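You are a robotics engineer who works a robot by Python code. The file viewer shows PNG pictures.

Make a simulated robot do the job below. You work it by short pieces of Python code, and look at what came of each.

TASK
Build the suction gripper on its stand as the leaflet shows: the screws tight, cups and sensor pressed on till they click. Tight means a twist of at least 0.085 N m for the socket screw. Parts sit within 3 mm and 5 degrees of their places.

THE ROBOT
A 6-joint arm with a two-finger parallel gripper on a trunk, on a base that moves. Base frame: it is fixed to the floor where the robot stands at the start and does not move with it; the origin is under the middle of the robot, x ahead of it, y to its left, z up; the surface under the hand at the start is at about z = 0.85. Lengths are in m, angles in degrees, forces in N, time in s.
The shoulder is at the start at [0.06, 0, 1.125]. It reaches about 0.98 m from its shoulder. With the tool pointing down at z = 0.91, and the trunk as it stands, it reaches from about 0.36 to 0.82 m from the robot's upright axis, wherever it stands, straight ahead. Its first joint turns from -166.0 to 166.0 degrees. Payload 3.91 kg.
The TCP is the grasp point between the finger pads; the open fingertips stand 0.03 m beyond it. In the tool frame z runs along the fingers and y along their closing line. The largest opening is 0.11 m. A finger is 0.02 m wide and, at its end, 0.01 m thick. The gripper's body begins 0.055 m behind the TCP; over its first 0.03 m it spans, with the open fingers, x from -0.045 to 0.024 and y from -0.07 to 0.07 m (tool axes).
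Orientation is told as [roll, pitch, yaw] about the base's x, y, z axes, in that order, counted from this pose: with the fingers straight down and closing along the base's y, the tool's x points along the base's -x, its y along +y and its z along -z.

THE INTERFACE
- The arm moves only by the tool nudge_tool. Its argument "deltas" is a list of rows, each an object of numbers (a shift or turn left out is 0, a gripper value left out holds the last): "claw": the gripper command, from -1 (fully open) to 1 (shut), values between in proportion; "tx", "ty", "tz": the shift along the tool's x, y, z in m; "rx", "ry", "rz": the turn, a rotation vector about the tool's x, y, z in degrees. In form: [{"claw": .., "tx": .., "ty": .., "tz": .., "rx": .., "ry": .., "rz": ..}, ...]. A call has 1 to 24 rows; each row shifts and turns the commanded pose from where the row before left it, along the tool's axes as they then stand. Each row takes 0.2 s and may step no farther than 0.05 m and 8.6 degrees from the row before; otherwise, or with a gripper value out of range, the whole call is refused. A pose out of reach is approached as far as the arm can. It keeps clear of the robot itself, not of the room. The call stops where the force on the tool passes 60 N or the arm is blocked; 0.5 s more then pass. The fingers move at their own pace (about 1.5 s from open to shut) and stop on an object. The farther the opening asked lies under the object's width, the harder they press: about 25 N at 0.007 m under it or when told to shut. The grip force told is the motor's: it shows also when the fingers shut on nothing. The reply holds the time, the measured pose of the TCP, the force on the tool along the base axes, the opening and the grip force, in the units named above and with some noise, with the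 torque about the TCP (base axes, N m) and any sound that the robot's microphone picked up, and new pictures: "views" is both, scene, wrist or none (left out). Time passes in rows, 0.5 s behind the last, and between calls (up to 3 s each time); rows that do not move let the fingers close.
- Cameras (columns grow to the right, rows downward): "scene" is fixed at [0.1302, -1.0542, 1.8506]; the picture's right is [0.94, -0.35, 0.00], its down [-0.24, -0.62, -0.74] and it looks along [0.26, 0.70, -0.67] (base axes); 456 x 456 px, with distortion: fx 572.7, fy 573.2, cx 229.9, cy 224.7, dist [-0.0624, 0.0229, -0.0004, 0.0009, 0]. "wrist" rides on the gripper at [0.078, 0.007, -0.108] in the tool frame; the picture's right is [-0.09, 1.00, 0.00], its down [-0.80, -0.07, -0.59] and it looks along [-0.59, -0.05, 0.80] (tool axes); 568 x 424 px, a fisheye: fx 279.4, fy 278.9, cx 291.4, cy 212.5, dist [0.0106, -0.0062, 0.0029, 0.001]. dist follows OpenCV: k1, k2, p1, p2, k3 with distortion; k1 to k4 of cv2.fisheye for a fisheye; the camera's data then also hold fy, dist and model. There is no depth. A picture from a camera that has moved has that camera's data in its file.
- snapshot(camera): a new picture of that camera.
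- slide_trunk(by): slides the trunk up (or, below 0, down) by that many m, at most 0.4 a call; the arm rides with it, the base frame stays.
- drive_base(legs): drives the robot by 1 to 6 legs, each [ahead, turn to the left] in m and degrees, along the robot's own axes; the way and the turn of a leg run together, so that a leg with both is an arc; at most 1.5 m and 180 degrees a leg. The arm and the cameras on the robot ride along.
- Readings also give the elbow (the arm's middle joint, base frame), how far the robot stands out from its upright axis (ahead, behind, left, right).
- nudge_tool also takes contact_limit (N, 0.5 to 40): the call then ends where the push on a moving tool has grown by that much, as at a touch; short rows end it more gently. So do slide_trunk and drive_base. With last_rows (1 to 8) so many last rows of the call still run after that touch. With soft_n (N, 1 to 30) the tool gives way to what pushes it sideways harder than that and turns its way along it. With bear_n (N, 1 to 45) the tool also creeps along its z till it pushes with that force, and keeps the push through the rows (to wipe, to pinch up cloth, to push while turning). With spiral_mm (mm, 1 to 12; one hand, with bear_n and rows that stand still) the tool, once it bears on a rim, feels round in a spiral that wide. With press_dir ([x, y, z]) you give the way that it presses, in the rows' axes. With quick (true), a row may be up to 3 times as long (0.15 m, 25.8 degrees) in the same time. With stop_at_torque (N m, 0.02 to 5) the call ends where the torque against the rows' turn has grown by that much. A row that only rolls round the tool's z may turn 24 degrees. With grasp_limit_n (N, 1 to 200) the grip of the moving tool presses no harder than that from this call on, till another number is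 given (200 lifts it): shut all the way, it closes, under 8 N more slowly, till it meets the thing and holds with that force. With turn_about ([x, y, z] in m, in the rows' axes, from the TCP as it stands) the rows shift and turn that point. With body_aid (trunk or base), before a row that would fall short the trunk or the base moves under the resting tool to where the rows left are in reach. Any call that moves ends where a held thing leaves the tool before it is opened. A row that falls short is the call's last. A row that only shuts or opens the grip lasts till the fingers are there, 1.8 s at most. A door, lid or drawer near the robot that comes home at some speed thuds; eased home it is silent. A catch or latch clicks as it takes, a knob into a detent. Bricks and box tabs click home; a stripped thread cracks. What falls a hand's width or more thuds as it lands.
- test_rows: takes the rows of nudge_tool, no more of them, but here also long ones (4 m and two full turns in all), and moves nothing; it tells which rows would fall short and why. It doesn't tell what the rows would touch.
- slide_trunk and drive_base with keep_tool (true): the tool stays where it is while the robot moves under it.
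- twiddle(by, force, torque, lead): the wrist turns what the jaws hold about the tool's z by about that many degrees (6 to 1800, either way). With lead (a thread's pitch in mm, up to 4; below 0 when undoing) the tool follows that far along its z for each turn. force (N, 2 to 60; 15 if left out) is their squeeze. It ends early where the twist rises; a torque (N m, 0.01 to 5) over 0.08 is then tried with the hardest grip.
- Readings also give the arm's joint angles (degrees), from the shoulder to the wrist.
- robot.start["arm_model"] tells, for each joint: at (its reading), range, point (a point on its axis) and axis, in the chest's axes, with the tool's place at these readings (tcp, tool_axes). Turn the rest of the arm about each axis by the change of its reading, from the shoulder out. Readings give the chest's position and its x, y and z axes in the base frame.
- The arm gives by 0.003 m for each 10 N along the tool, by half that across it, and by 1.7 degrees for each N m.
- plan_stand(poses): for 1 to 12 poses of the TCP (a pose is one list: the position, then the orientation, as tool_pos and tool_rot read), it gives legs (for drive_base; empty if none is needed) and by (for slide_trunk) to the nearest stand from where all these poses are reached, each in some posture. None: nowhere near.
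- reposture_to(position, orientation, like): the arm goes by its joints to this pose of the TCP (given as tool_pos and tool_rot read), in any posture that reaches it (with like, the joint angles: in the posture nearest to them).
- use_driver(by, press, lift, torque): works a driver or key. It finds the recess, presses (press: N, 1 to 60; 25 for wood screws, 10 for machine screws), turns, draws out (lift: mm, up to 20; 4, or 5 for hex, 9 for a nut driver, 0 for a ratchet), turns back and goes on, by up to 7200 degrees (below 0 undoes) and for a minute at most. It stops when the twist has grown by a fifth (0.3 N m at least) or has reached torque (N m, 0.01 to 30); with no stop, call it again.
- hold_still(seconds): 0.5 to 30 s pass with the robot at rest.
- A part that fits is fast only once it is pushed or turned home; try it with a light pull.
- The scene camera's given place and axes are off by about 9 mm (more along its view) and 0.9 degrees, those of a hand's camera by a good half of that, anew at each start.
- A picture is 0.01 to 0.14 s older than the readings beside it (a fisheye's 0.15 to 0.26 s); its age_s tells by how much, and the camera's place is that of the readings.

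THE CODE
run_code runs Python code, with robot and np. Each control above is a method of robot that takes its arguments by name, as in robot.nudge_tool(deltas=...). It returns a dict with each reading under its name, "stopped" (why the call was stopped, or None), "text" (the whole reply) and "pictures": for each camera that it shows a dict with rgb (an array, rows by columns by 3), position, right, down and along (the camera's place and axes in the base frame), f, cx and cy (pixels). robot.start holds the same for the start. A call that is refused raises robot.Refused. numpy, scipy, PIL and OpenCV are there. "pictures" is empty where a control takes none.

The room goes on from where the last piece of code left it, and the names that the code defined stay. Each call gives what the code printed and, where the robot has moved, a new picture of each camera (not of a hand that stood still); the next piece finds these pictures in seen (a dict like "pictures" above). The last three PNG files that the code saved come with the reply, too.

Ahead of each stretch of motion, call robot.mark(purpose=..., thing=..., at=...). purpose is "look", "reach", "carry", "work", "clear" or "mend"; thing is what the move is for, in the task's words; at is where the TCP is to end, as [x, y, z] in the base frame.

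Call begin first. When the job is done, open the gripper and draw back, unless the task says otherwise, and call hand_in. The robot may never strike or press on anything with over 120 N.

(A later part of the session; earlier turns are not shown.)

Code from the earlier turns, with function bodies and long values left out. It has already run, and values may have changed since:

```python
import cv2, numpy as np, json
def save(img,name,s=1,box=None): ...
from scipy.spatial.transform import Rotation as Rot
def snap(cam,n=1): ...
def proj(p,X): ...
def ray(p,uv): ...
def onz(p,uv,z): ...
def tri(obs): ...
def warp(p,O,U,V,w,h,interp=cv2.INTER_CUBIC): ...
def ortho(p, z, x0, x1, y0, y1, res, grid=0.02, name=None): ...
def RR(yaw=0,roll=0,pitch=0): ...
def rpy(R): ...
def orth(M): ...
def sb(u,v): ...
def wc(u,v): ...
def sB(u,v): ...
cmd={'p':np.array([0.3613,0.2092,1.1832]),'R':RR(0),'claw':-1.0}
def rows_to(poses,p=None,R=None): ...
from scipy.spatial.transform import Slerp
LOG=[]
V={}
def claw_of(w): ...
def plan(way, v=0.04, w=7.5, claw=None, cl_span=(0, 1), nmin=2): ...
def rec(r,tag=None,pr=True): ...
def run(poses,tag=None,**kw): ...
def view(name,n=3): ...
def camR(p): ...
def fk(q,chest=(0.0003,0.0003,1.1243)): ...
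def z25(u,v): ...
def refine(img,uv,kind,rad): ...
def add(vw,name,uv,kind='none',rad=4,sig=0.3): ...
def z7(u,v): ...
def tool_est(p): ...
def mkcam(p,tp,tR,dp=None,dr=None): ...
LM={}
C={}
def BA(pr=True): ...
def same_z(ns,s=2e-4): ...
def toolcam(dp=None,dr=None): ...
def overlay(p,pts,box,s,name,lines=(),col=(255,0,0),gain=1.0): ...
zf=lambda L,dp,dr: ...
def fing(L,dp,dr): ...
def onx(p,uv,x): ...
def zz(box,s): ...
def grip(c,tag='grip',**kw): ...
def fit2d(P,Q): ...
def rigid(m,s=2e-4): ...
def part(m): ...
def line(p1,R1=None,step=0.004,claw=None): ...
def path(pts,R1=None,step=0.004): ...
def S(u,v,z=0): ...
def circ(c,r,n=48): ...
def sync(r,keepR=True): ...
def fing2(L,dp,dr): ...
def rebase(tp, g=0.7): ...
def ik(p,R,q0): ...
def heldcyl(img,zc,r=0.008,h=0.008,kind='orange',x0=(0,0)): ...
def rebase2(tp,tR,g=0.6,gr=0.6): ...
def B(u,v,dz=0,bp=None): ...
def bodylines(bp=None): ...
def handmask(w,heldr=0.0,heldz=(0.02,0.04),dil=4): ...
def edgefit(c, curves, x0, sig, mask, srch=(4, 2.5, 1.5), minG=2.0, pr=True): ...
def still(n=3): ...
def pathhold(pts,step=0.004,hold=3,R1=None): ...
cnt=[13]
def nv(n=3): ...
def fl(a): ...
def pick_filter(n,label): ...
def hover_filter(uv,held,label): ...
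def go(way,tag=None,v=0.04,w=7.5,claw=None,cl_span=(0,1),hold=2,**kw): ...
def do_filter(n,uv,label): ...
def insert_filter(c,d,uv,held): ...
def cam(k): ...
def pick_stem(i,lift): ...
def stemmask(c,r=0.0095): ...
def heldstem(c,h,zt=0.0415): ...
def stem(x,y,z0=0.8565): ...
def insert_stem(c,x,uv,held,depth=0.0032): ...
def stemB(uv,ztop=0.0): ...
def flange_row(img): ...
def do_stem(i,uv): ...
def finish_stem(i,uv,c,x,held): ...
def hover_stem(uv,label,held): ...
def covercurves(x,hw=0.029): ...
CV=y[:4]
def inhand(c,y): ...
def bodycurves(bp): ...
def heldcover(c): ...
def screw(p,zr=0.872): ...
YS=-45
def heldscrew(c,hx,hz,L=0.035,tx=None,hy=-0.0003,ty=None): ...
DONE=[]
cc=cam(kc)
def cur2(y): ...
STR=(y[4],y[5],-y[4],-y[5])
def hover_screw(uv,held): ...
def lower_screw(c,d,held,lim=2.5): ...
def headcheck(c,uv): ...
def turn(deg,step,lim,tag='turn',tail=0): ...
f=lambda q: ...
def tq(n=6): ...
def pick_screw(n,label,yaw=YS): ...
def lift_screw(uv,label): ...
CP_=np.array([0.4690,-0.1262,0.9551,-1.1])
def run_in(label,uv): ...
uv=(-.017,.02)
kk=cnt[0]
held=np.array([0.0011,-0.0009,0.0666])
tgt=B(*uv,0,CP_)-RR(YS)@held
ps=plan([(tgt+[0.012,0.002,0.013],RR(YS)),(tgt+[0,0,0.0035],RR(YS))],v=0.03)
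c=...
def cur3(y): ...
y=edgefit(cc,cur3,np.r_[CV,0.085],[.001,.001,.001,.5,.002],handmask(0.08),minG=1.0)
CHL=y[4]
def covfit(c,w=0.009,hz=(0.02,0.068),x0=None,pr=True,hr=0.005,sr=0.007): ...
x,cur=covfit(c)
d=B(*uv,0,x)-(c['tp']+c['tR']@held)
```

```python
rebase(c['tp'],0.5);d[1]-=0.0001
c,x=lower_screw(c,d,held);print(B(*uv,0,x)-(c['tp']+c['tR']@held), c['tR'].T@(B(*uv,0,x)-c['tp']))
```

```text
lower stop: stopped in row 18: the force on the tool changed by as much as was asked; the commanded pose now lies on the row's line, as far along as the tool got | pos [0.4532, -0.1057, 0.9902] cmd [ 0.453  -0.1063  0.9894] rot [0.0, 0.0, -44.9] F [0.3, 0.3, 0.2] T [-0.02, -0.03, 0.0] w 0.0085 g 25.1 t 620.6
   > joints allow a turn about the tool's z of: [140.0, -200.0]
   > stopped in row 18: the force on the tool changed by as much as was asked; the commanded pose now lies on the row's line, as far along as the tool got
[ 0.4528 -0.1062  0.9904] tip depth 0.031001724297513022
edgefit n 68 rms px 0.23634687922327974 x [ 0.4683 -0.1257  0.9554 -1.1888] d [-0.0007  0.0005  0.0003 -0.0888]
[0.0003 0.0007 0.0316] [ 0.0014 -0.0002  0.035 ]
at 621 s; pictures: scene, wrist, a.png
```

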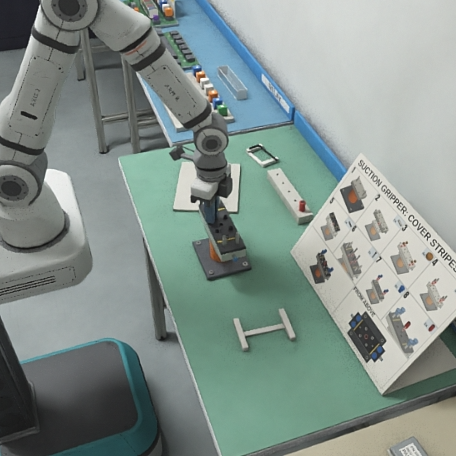

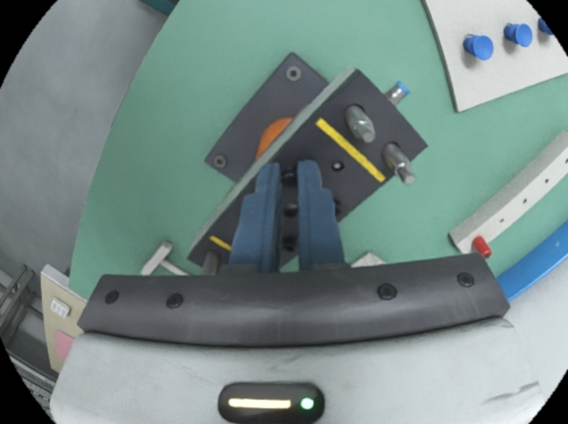

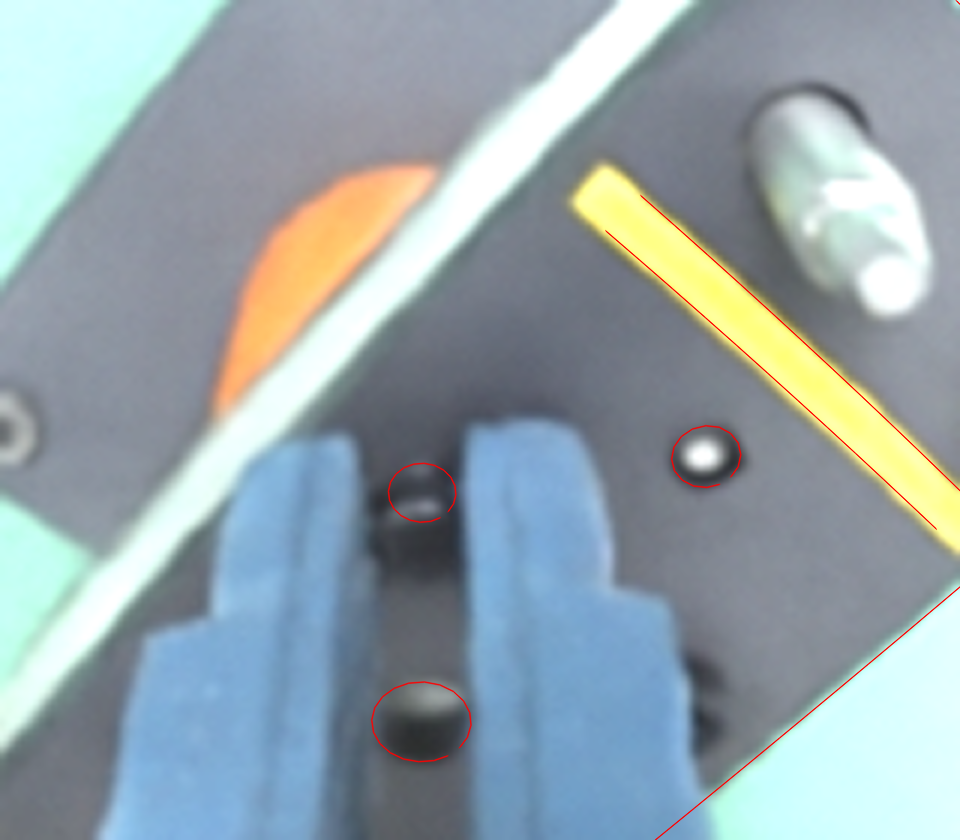

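```python
r,c=run_in('screw 4',uv)
```

```text
twiddle stop: None | pos [0.4535, -0.106, 0.9845] cmd [ 0.453  -0.1063  0.9906] rot [-0.1, -0.9, -166.2] F [0.4, -0.7, -0.7] T [0.01, -0.01, 0.0] w 0.0156 g 0.1 t 685.2
   > mean force: [-0.26, -0.12, 0.17]
   > fingers rolled: 1200.0
   > strokes: 8
twiddle stop: the twist at the wrist rose to the torque asked for | pos [0.4532, -0.1058, 0.9846] cmd [ 0.453  -0.1063  0.9906] rot [-0.6, 0.6, -55.5] F [-1.3, -0.9, 0.0] T [-0.03, 0.0, -0.01] w 0.0155 g 0.0 t 704.5
   > mean force: [-0.37, -0.33, 0.59]
   > fingers rolled: 70.0
   > strokes: 3
   > stopped: the twist at the wrist rose to the torque asked for
[ 0.4528 -0.1059  0.9858] [ -0.6569   0.6456 -55.4343]
edgefit n 53 rms px 0.2475113686231087 x [ 0.4689 -0.1261  0.9546 -1.3076] d [-0.0001  0.0001 -0.0005 -0.2076]
hole in tool [0.     0.0001 0.0313]
at 704 s; pictures: scene, wrist, a.png
```

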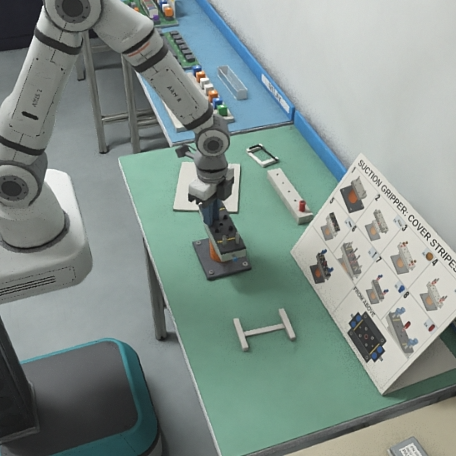

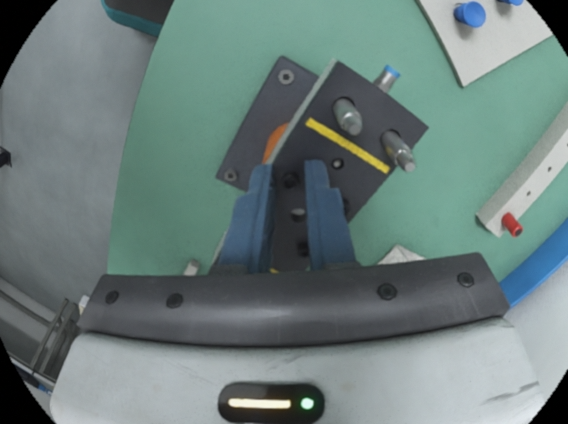

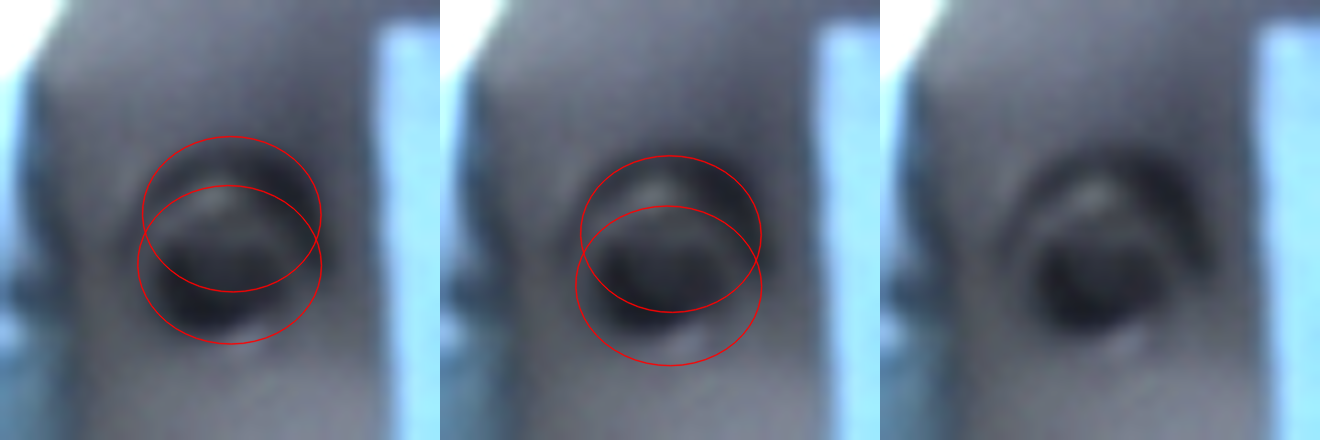

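```python
cmd['p'],cmd['R']=c['tp'].copy(),c['tR'].copy()
r=run(line(cmd['p']+[-0.0003,-0.0001,0.0013],RR(-55.4),0.001),'level')
r=rec(robot.twiddle(by=400,lead=0.5,force=25,torque=0.07),'twiddle')
c=nv();print(c['tp'],rpy(c['tR']));x=headcheck(c,uv)
```

```text
level stop: None | pos [0.4524, -0.106, 0.9856] cmd [ 0.4525 -0.106   0.9871] rot [-0.2, -0.1, -55.4] F [0.3, -0.5, -1.2] T [-0.03, -0.01, 0.03] w 0.0156 g 0.0 t 705.3
   > joints allow a turn about the tool's z of: [130.0, -210.0]
twiddle stop: the twist at the wrist rose to the torque asked for | pos [0.4529, -0.1057, 0.9851] cmd [ 0.4525 -0.106   0.9871] rot [0.0, -0.1, 0.7] F [0.6, 0.6, -0.4] T [-0.02, -0.01, -0.02] w 0.0155 g 0.0 t 726.6
   > mean force: [-0.06, 0.12, 1.0]
   > fingers rolled: 164.0
   > strokes: 4
   > stopped: the twist at the wrist rose to the torque asked for
[ 0.4533 -0.1063  0.986 ] [ 0.0145 -0.1085  0.7146]
edgefit n 61 rms px 0.3775588116370454 x [ 0.4686 -0.1265  0.9556 -1.168 ] d [-0.0004 -0.0003  0.0005 -0.068 ]
hole in tool [0.0013 0.0002 0.0305]
at 727 s; pictures: scene, wrist, a.png
```

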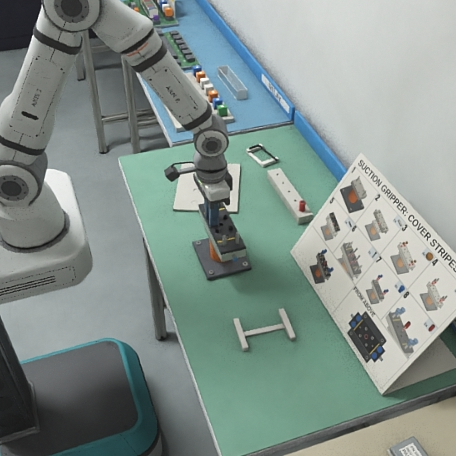

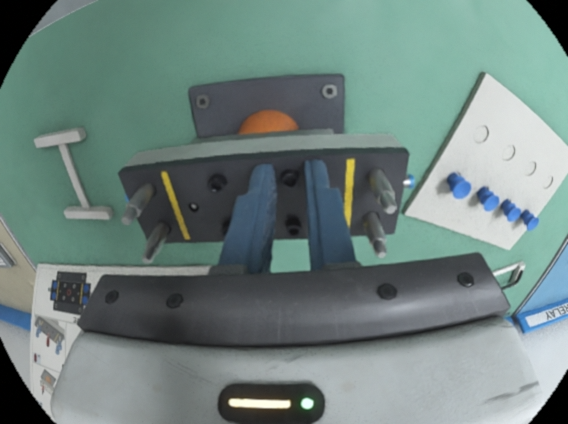

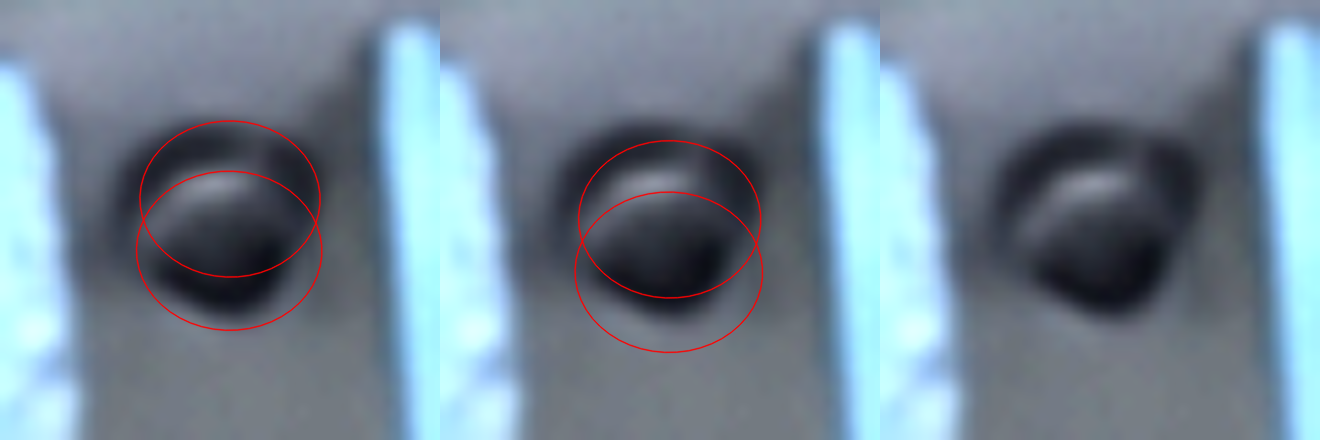

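```python
DONE.append((-.017,.02))
for k in ('v83','v84','v85'): print(k,V[k]['cp'])
ortho(cam('v84'),0.864,0.68,0.79,0.16,0.29,0.00012,0.01,'a.png');
ortho(C['s'],0.864,0.68,0.79,0.16,0.29,0.00012,0.01,'b.png');
ortho(cam('v1'),0.864,0.68,0.79,0.16,0.29,0.00012,0.01,'c.png');
```

```text
v83 [0.7175 0.0997 0.936 ]
v84 [0.7175 0.0997 0.9207]
v85 [ 0.61   -0.0236  1.035 ]
at 727 s; pictures: a.png, b.png, c.png
```

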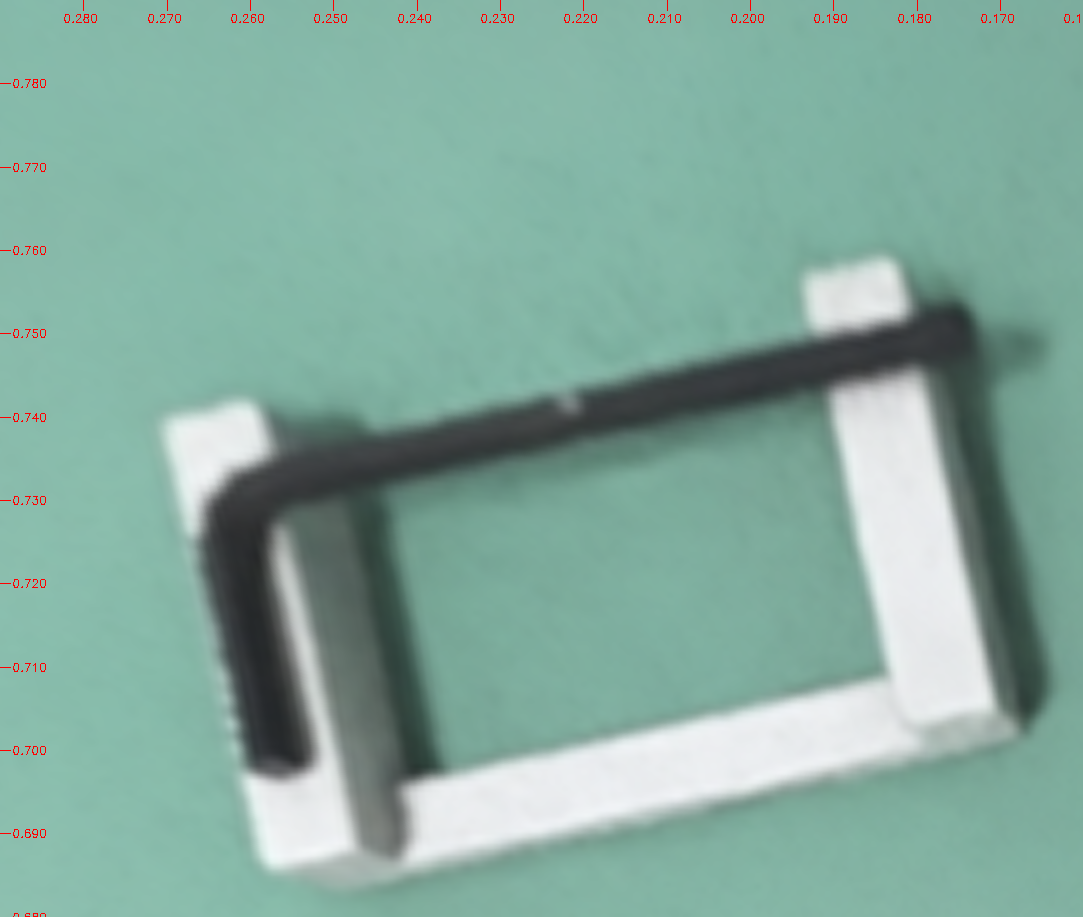

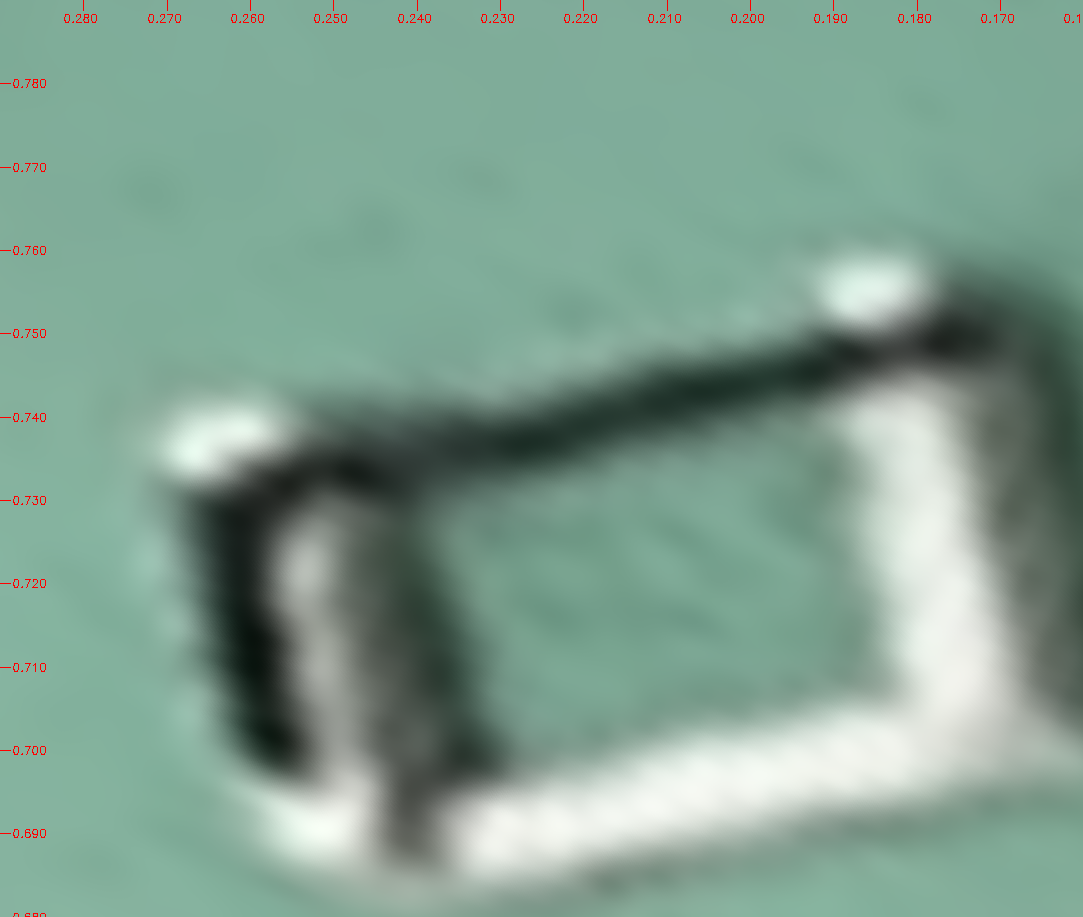

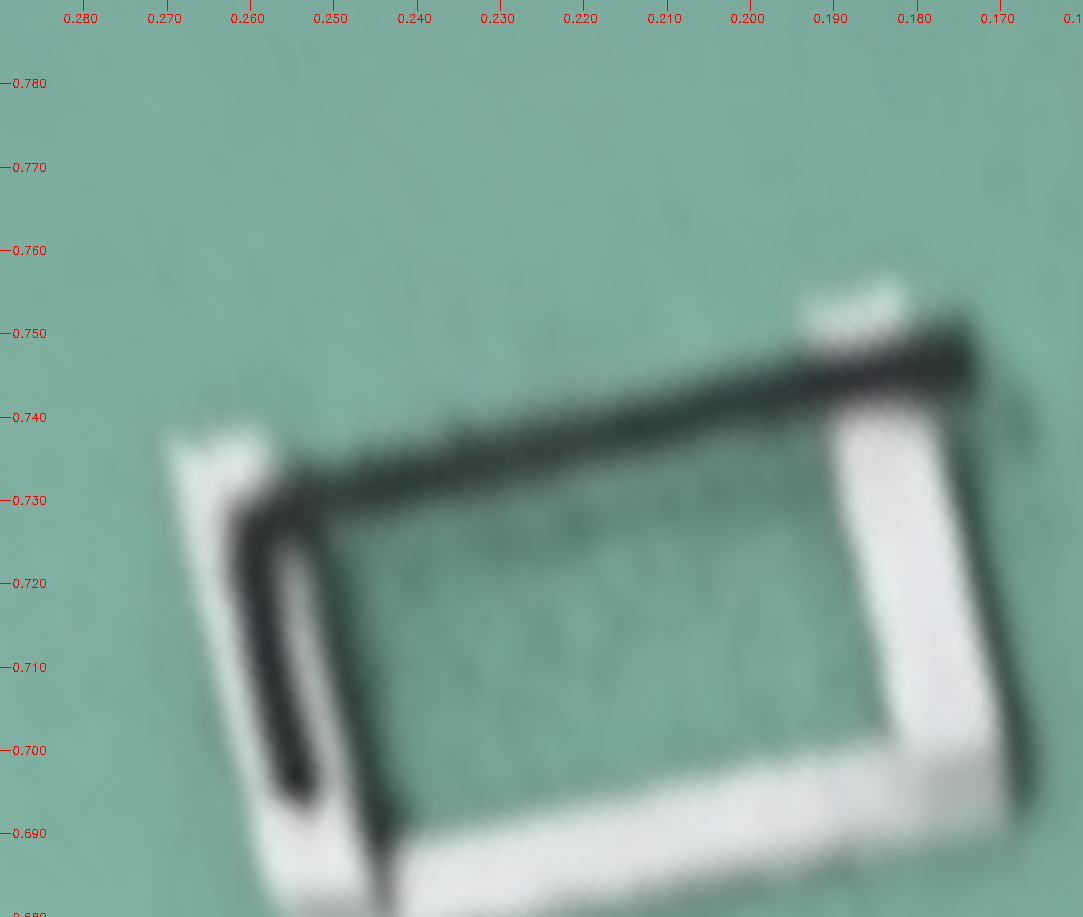

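```python
import inspect
s=snap('scene',4)
save(s['rgb'],'scene.png',2)
c=cam('v83');print(c['tp'],rpy(c['tR']))
save(c['rgb'],'v83.png',2)
c=cam('v84');print(c['tp'],rpy(c['tR']))
save(c['rgb'],'v84.png',2)
for k in V:
    if k in('s','tmp'):continue
    try:
        c=cam(k);u=proj(c,np.array([0.74,0.22,0.864]));d=np.linalg.norm(c['position']-np.array([0.74,0.22,0.864]))
        if 0<u[0]<568 and 0<u[1]<424: print(k,np.round(u),round(d,3),end=' | ')
    except Exception as e: print(k,e)
```

```text
[0.7167 0.0998 0.9378] [-0.1357 -0.2414 -5.0643]
[0.7189 0.1003 0.9209] [ 0.0208  0.2594 -5.0821]
w0 [313. 261.] 0.618 | v1 [504. 182.] 0.477 | v8 [486. 305.] 0.426 | v9 [500. 330.] 0.409 | v10 [548. 228.] 0.481 | v11 [551. 232.] 0.475 | v12 [551. 232.] 0.475 | v13 [551. 232.] 0.475 | v14 [472. 333.] 0.375 | v15 [472. 333.] 0.375 | v16 [548. 215.] 0.459 | v17 [548. 215.] 0.459 | v18 [553. 218.] 0.457 | v19 [554. 218.] 0.457 | v20 [443. 339.] 0.353 | v21 [443. 339.] 0.353 | v25 [540. 263.] 0.312 | v26 [539. 263.] 0.313 | v30 [500. 312.] 0.378 | v31 [500. 312.] 0.377 | v36 [467. 321.] 0.35 | v37 [467. 320.] 0.35 | v41 [428. 329.] 0.326 | v42 [428. 328.] 0.326 | v43 [546. 211.] 0.465 | v44 [551. 214.] 0.46 | v45 [551. 215.] 0.46 | v46 [386. 334.] 0.312 | v47 [386. 334.] 0.312 | v48 [543. 224.] 0.487 | v49 [547. 230.] 0.481 | v50 [547. 229.] 0.481 | v61 [537.  21.] 0.384 | v72 [546.  20.] 0.404 | v76 [548. 254.] 0.547 | v77 [482.  11.] 0.21 | v78 [492.  10.] 0.199 | v79 [541.  27.] 0.394 | v82 [564. 231.] 0.521 | v83 [453. 154.] 0.225 | v84 [463. 163.] 0.212 | v85 [523.  43.] 0.372 | v89 [496. 290.] 0.531 |
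at 727 s; pictures: scene.png, v83.png, v84.png
```

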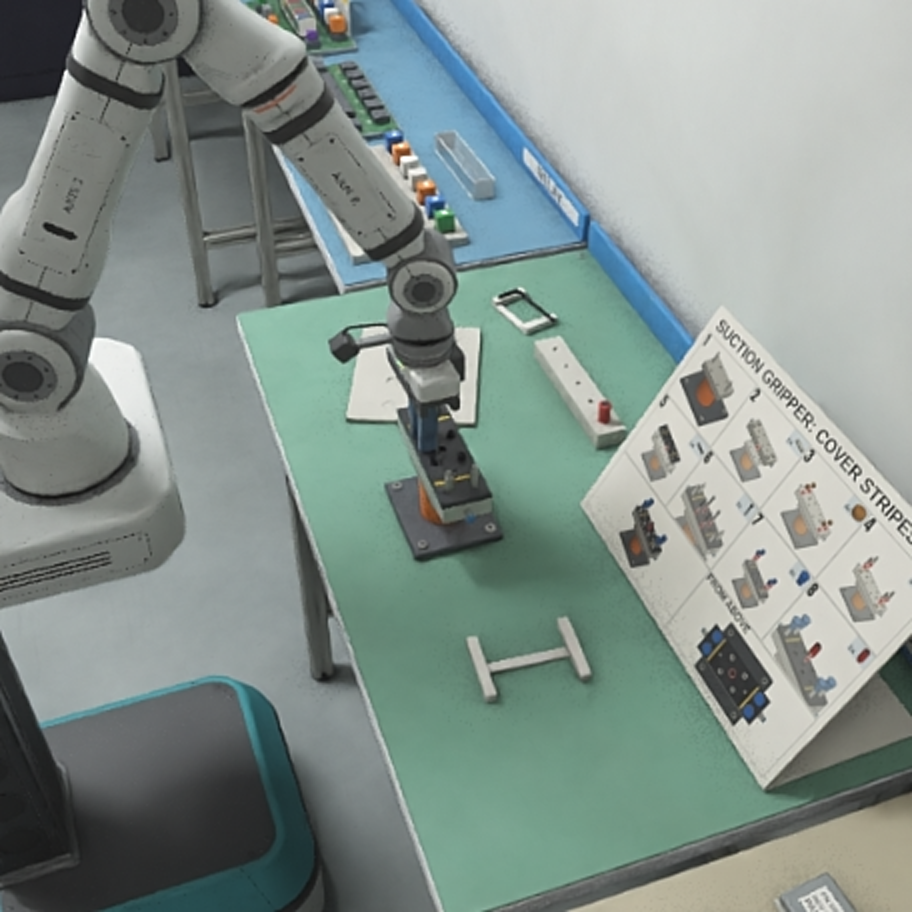

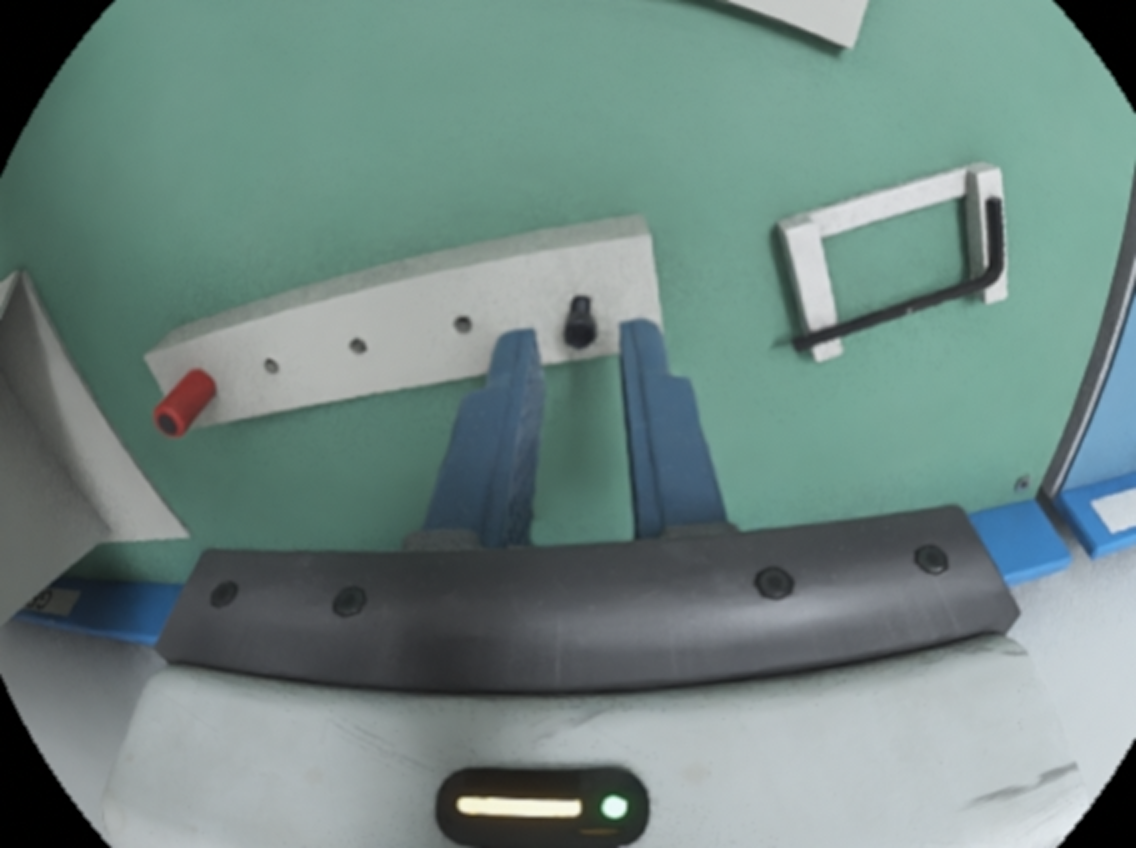

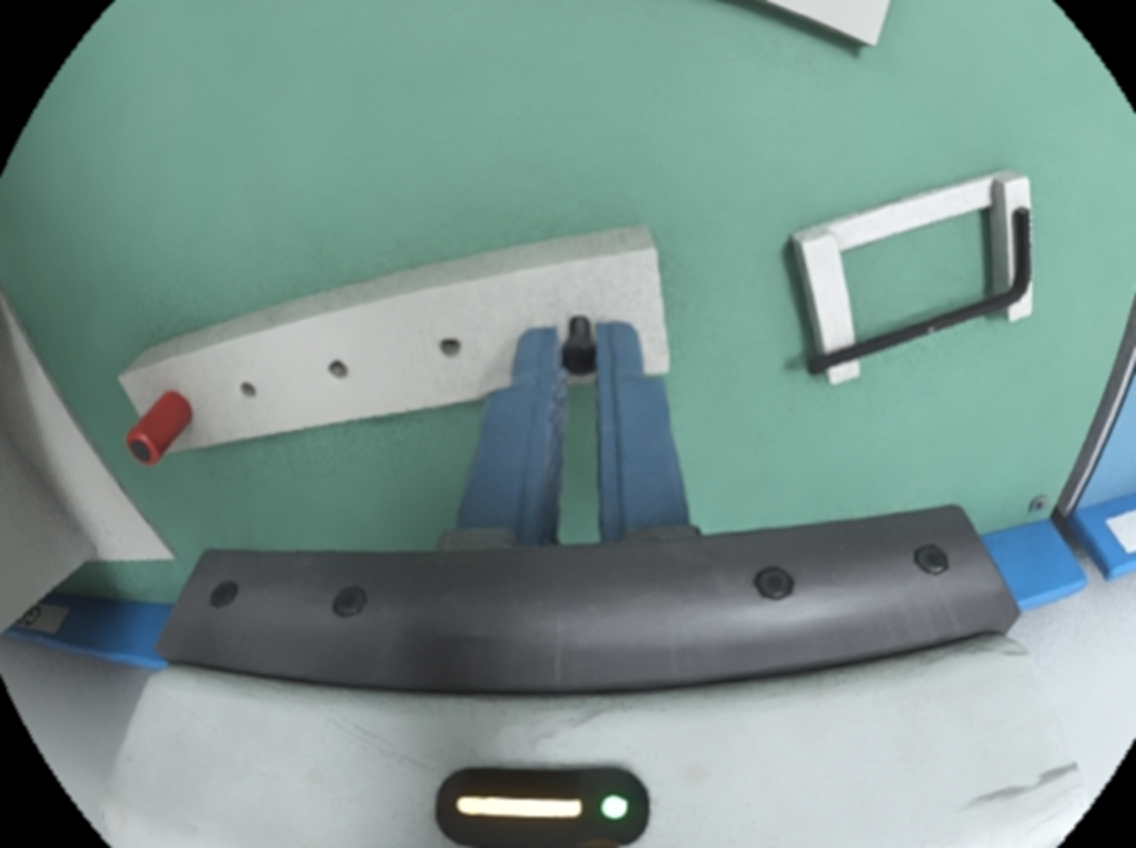

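```python
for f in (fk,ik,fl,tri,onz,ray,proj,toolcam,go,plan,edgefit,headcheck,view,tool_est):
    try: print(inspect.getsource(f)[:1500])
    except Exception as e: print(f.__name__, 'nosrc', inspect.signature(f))
print(robot.start['arm_model'])
c=cam('v84');a=ortho(c,0.864,0.67,0.78,0.15,0.29,0.0002,0.01,'o84.png')
c=cam('v83');a=ortho(c,0.864,0.67,0.78,0.15,0.29,0.0002,0.01,'o83.png')
c=cam('v46');a=ortho(c,0.864,0.67,0.78,0.15,0.29,0.0002,0.01,'o46.png');print(c['position'],cam('v84')['position'])
```

```text
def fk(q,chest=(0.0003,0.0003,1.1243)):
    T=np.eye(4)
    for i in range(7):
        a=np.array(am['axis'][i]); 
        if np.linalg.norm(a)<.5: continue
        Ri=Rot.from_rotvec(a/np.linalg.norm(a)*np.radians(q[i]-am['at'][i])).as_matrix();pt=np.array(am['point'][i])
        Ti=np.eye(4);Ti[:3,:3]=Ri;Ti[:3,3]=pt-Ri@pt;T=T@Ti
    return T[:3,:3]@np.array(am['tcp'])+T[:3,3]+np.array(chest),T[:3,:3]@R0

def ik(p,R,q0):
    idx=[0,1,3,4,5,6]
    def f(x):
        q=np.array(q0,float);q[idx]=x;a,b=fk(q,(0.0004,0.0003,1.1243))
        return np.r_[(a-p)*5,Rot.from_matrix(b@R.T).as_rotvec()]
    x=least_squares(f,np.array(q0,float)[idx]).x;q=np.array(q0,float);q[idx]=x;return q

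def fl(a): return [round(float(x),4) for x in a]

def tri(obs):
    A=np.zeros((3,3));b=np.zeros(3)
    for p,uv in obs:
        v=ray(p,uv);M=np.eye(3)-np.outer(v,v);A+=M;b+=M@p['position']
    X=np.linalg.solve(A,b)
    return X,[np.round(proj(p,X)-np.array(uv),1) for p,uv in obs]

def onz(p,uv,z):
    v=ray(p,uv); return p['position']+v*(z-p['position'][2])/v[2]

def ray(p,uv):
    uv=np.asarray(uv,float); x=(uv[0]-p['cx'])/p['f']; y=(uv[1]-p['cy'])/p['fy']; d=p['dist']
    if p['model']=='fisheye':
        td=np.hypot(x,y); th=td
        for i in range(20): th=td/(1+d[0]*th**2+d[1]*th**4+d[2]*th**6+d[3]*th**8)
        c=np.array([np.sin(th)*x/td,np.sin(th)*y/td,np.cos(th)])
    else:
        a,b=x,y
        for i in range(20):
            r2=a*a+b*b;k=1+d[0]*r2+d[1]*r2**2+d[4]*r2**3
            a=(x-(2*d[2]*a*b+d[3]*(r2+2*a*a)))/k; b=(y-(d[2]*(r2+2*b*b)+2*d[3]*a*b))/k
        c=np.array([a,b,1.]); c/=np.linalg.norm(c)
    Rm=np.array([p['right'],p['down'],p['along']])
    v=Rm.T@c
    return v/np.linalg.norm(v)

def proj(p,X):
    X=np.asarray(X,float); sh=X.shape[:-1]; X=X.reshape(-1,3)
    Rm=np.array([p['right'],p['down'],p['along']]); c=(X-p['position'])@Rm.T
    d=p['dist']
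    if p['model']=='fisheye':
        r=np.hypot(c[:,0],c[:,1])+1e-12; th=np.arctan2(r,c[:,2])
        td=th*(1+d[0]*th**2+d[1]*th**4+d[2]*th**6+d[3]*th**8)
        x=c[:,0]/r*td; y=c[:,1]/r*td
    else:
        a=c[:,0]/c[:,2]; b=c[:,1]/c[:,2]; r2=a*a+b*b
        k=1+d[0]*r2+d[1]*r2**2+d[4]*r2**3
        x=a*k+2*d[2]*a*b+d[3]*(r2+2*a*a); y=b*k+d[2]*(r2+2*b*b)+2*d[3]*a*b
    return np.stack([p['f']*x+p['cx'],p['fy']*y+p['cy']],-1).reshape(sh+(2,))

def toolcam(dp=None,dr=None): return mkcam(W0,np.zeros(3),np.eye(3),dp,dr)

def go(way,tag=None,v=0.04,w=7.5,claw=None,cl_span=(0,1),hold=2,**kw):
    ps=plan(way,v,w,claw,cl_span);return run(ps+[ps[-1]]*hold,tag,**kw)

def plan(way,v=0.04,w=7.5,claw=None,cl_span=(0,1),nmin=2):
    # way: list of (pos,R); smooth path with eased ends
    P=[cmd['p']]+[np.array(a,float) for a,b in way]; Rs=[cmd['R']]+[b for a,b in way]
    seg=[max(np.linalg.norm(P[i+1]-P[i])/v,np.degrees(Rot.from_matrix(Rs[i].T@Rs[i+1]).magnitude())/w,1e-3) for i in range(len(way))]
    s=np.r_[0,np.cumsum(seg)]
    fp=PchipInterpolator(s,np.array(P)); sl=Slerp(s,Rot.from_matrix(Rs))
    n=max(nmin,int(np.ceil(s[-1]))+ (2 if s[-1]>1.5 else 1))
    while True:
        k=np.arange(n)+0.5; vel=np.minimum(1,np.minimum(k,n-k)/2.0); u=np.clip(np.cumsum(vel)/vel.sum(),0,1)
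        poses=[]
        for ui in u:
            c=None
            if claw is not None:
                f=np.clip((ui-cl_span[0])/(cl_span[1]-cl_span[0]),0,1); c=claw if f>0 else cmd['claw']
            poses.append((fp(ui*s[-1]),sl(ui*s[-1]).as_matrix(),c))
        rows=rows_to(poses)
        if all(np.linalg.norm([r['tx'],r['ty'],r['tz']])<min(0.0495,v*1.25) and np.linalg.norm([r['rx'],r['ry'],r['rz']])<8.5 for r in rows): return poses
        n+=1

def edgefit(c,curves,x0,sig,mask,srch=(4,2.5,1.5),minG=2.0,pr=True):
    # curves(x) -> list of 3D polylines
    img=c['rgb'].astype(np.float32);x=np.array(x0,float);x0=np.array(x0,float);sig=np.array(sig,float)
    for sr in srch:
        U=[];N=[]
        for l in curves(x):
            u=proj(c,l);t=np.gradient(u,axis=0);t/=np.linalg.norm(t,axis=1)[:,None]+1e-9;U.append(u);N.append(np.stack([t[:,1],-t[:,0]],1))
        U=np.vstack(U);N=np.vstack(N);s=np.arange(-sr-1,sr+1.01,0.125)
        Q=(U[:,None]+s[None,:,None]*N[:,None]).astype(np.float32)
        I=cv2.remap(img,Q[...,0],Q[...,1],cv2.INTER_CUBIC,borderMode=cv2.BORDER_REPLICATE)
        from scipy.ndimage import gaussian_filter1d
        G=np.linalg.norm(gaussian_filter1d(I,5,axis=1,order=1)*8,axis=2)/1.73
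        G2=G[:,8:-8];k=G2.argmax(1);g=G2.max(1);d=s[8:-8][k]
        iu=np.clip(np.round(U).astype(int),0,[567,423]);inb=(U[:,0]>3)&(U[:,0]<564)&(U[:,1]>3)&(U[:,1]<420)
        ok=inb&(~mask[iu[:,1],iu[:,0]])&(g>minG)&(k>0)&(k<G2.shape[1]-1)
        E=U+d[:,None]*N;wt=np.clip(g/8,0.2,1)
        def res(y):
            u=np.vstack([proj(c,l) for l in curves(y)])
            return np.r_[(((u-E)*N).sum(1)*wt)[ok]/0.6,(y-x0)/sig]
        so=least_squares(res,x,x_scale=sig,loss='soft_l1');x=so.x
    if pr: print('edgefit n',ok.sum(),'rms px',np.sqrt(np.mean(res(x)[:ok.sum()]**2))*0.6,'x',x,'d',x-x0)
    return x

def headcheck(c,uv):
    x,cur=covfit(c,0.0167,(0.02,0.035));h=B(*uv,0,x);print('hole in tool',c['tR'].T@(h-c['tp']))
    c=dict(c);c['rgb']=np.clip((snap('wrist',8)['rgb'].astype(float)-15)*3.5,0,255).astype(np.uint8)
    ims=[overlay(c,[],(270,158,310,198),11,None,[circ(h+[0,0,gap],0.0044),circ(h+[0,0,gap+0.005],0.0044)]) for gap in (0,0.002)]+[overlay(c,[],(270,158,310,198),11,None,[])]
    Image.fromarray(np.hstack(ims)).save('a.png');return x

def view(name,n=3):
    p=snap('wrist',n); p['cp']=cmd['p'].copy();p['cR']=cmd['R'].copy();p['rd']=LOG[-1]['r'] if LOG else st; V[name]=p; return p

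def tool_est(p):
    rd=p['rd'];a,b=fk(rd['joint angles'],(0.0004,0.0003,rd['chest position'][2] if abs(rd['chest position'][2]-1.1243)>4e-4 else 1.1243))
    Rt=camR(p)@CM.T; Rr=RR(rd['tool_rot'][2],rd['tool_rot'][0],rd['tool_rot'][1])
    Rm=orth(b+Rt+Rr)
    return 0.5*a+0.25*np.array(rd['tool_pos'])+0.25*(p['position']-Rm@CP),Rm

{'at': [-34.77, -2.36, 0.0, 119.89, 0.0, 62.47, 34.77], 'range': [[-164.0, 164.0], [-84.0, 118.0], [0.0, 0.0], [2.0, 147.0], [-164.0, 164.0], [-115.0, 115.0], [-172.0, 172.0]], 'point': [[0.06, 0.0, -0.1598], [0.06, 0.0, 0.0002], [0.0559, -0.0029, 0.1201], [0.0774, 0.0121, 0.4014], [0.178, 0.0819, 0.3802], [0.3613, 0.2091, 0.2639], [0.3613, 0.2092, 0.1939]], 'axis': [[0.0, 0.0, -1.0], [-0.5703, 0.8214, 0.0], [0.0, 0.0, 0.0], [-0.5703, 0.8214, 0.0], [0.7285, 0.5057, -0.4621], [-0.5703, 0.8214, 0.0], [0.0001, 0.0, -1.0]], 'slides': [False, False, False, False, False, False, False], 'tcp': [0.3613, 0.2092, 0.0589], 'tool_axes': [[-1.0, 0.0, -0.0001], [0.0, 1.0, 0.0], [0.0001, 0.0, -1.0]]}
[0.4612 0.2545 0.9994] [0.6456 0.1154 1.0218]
at 727 s; pictures: o84.png, o83.png, o46.png
```

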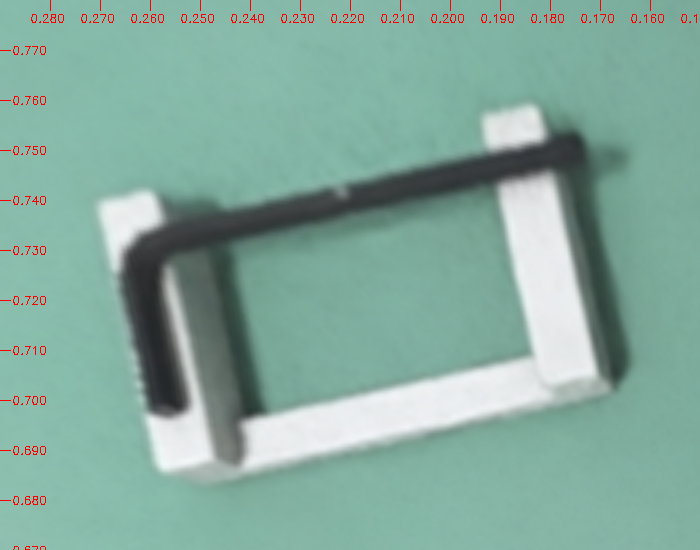

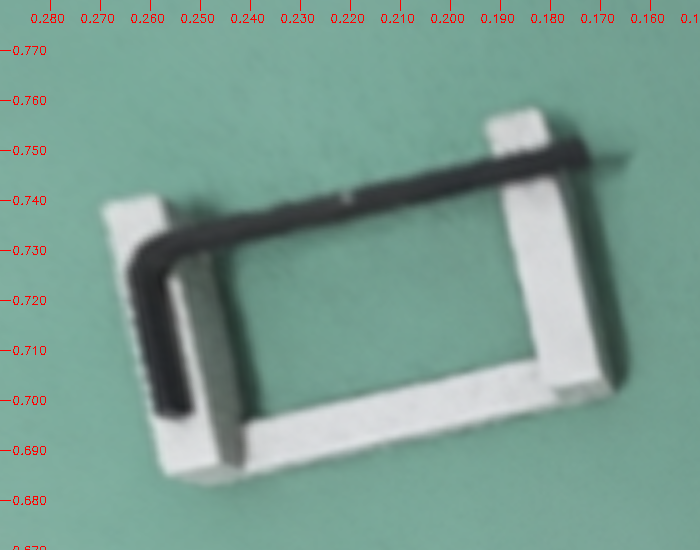

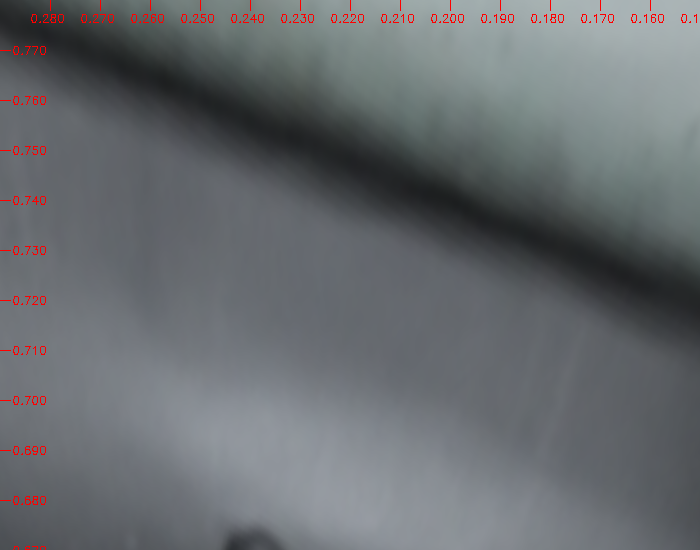

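```python
r=robot.hold_still(seconds=0.5);rec(r,'still');sync(r,False);cmd['claw']=claw_of(0.0155)
print(cmd['p'],rpy(cmd['R']))
def RT(yaw,tilt): # tilt>0: fingers lean toward the camera side
    return RR(yaw)@Rot.from_euler('y',tilt,degrees=True).as_matrix()
KC=np.array([0.7308,0.2625,0.864]);KY=102.4;PSI=40
Lk=-np.array([np.cos(np.radians(KY)),np.sin(np.radians(KY)),0])
Rp=RT(KY,PSI);print('z_t',Rp[:,2],'x_t',Rp[:,0],'y_t',Rp[:,1],'L',Lk)
G=KC+0.028*Lk;Pp=G-0.0238*Rp[:,2]+0.0005*Rp[:,1];print('pick',Pp)
hov=Pp-0.04*Rp[:,2]
way=[(cmd['p']+[0,0,0.045],cmd['R']),(np.array([0.58,0.08,1.04]),RT(50,15)),(hov-0.04*Rp[:,2]+[-0.005,0,0.005],RT(KY-4,PSI-2)),(hov,Rp)]
ps=plan(way,0.04,7.5);print(len(ps))
q=np.array(r['joint angles'])
for p_,R_,_ in ps[::2]+[ps[-1]]:
    q=ik(p_,R_,q);print(fl(p_),np.round(q))
q=ik(Pp,Rp,q);print('pick',np.round(q),np.linalg.norm(fk(q,(0.0004,0.0003,1.1243))[0]-Pp))
t=robot.test_rows(deltas=rows_to([(w[0],w[1],None) for w in way]+[(Pp,Rp,None)]));print(t['text'])
H4=np.array([0.717,0.0997,0.872])
tipT=Rp.T@(KC+0.0916*Lk-Pp);print('tip in tool',tipT)
for th in (102,85,70,55):
    qq=q.copy()
    Rr=RT(th,PSI-90);Pr=H4+[0,0,-0.02]-Rr@tipT
    sl=Slerp([0,1],Rot.from_matrix([Rp,Rr]))
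    for u in np.linspace(0,1,10): qq=ik(Pp+(Pr-Pp)*u+[0,0,0.1*np.sin(np.pi*u)],sl(u).as_matrix(),qq)
    print(th,fl(Pr),np.round(qq),'cam',fl(Pr+Rr@np.array([0.078,0.007,-0.108])))
```

```text
still stop: None | pos [0.4529, -0.1057, 0.9851] cmd [ 0.4525 -0.106   0.9871] rot [0.0, -0.1, 0.7] F [-0.3, 0.1, 0.9] T [-0.03, -0.04, 0.02] w 0.0155 g 0.1 t 727.2
   > mean force: [-0.12, 0.19, 0.37]
[ 0.4534 -0.1061  0.9862] [-0.0044 -0.1523  0.7075]
z_t [ 0.138  -0.6278 -0.766 ] x_t [ 0.1645 -0.7482  0.6428] y_t [-0.9767 -0.2147  0.    ] L [ 0.2147 -0.9767 -0.    ]
pick [0.733  0.25   0.8822]
19
[0.4534, -0.1061, 0.998] [ 15.  19.   0. 127.   0.  34. -16.]
[0.4565, -0.1017, 1.0335] [ 14.  16.   0. 124.  -2.  41. -19.]
[0.4844, -0.0612, 1.0374] [  6.  19.   0. 119.  -5.  47. -22.]
[0.5286, 0.0032, 1.0394] [ -3.  25.   0. 109.  -8.  54. -25.]
[0.573, 0.0693, 1.04] [-11.  32.   0.  97. -10.  63. -31.]
[0.6116, 0.1344, 1.0342] [-19.  40.   0.  84. -15.  70. -34.]
[0.6529, 0.2121, 1.0137] [-26.  52.   0.  67. -21.  79. -39.]
[0.6909, 0.2764, 0.9825] [-31.  66.   0.  45. -27.  88. -49.]
[0.7189, 0.2993, 0.9446] [-34.  79.   0.  26. -34.  93. -61.]
[0.7275, 0.2751, 0.9129] [-32.  77.   0.  35. -37.  85. -61.]
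[0.7275, 0.2751, 0.9129] [-32.  77.   0.  35. -37.  85. -61.]
pick [-30.  78.   0.  38. -38.  81. -60.] 1.0845507453153624e-08
every row is in reach
tip in tool [ 0.0487 -0.0005  0.0647]
102 [0.7203, 0.0818, 0.9309] [   6.   65.    0.   62.   48.   78. -129.] cam [0.7411, -0.0497, 0.9406]
85 [0.7149, 0.0816, 0.9309] [   7.   58.    0.   77.   59.   64. -129.] cam [0.6964, -0.0502, 0.9406]
70 [0.7103, 0.0827, 0.9309] [   6.   53.    0.   89.   72.   52. -131.] cam [0.6583, -0.0397, 0.9406]
55 [0.7061, 0.0851, 0.9309] [   5.   49.    0.   98.   89.   41. -136.] cam [0.6242, -0.0198, 0.9406]
at 727 s; pictures: scene, wrist
```

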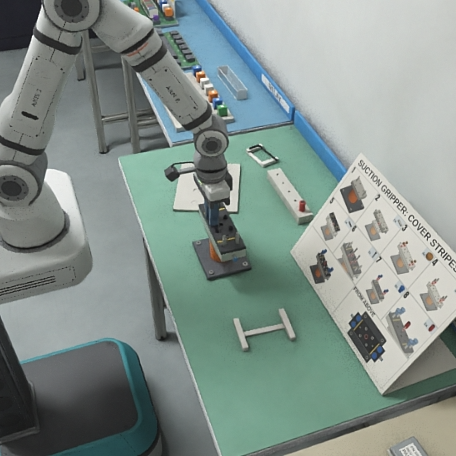

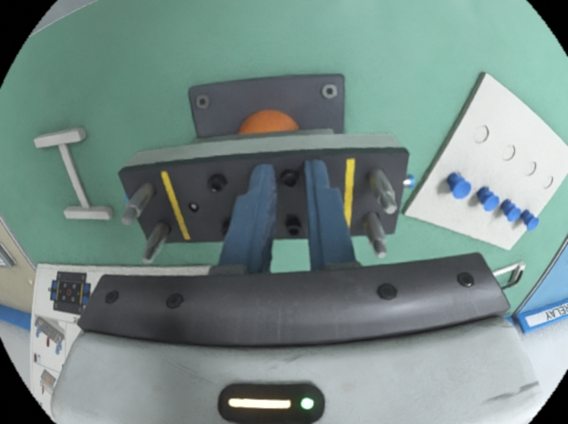

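```python
robot.mark(purpose="reach",thing="hex key for the screws",at=fl(Pp))
hov=Pp-0.028*Rp[:,2]
way=[(cmd['p']+[0,0,0.045],cmd['R']),(np.array([0.59,0.08,1.035]),RT(52,17)),(np.array([0.708,0.262,0.958]),RT(KY-6,PSI-3)),(hov,Rp)]
r=go(way,'to key',claw=claw_of(0.02),cl_span=(0.2,1),hold=3)
c=nv(4);kc1=c;print(c['key'],c['tp'],rpy(c['tR']),rpy(Rp))
save(c['rgb'],'a.png',2)
ortho(c,0.864,0.67,0.78,0.15,0.29,0.0002,0.01,'b.png');
```

```text
to key stop: None | pos [0.7281, 0.2658, 0.9017] cmd [0.7292 0.2676 0.9037] rot [0.4, 39.9, 102.4] F [-0.5, -0.3, 1.5] T [0.01, 0.01, 0.01] w 0.0205 g 0.0 t 731.6
   > mean force: [0.32, 0.15, -0.12]
   > joints allow a turn about the tool's z of: [230.0, -110.0]
v90 [0.7285 0.2668 0.9029] [  0.2384  39.9856 102.3745] [  0.   40.  102.4]
at 732 s; pictures: scene, wrist, a.png, b.png
```

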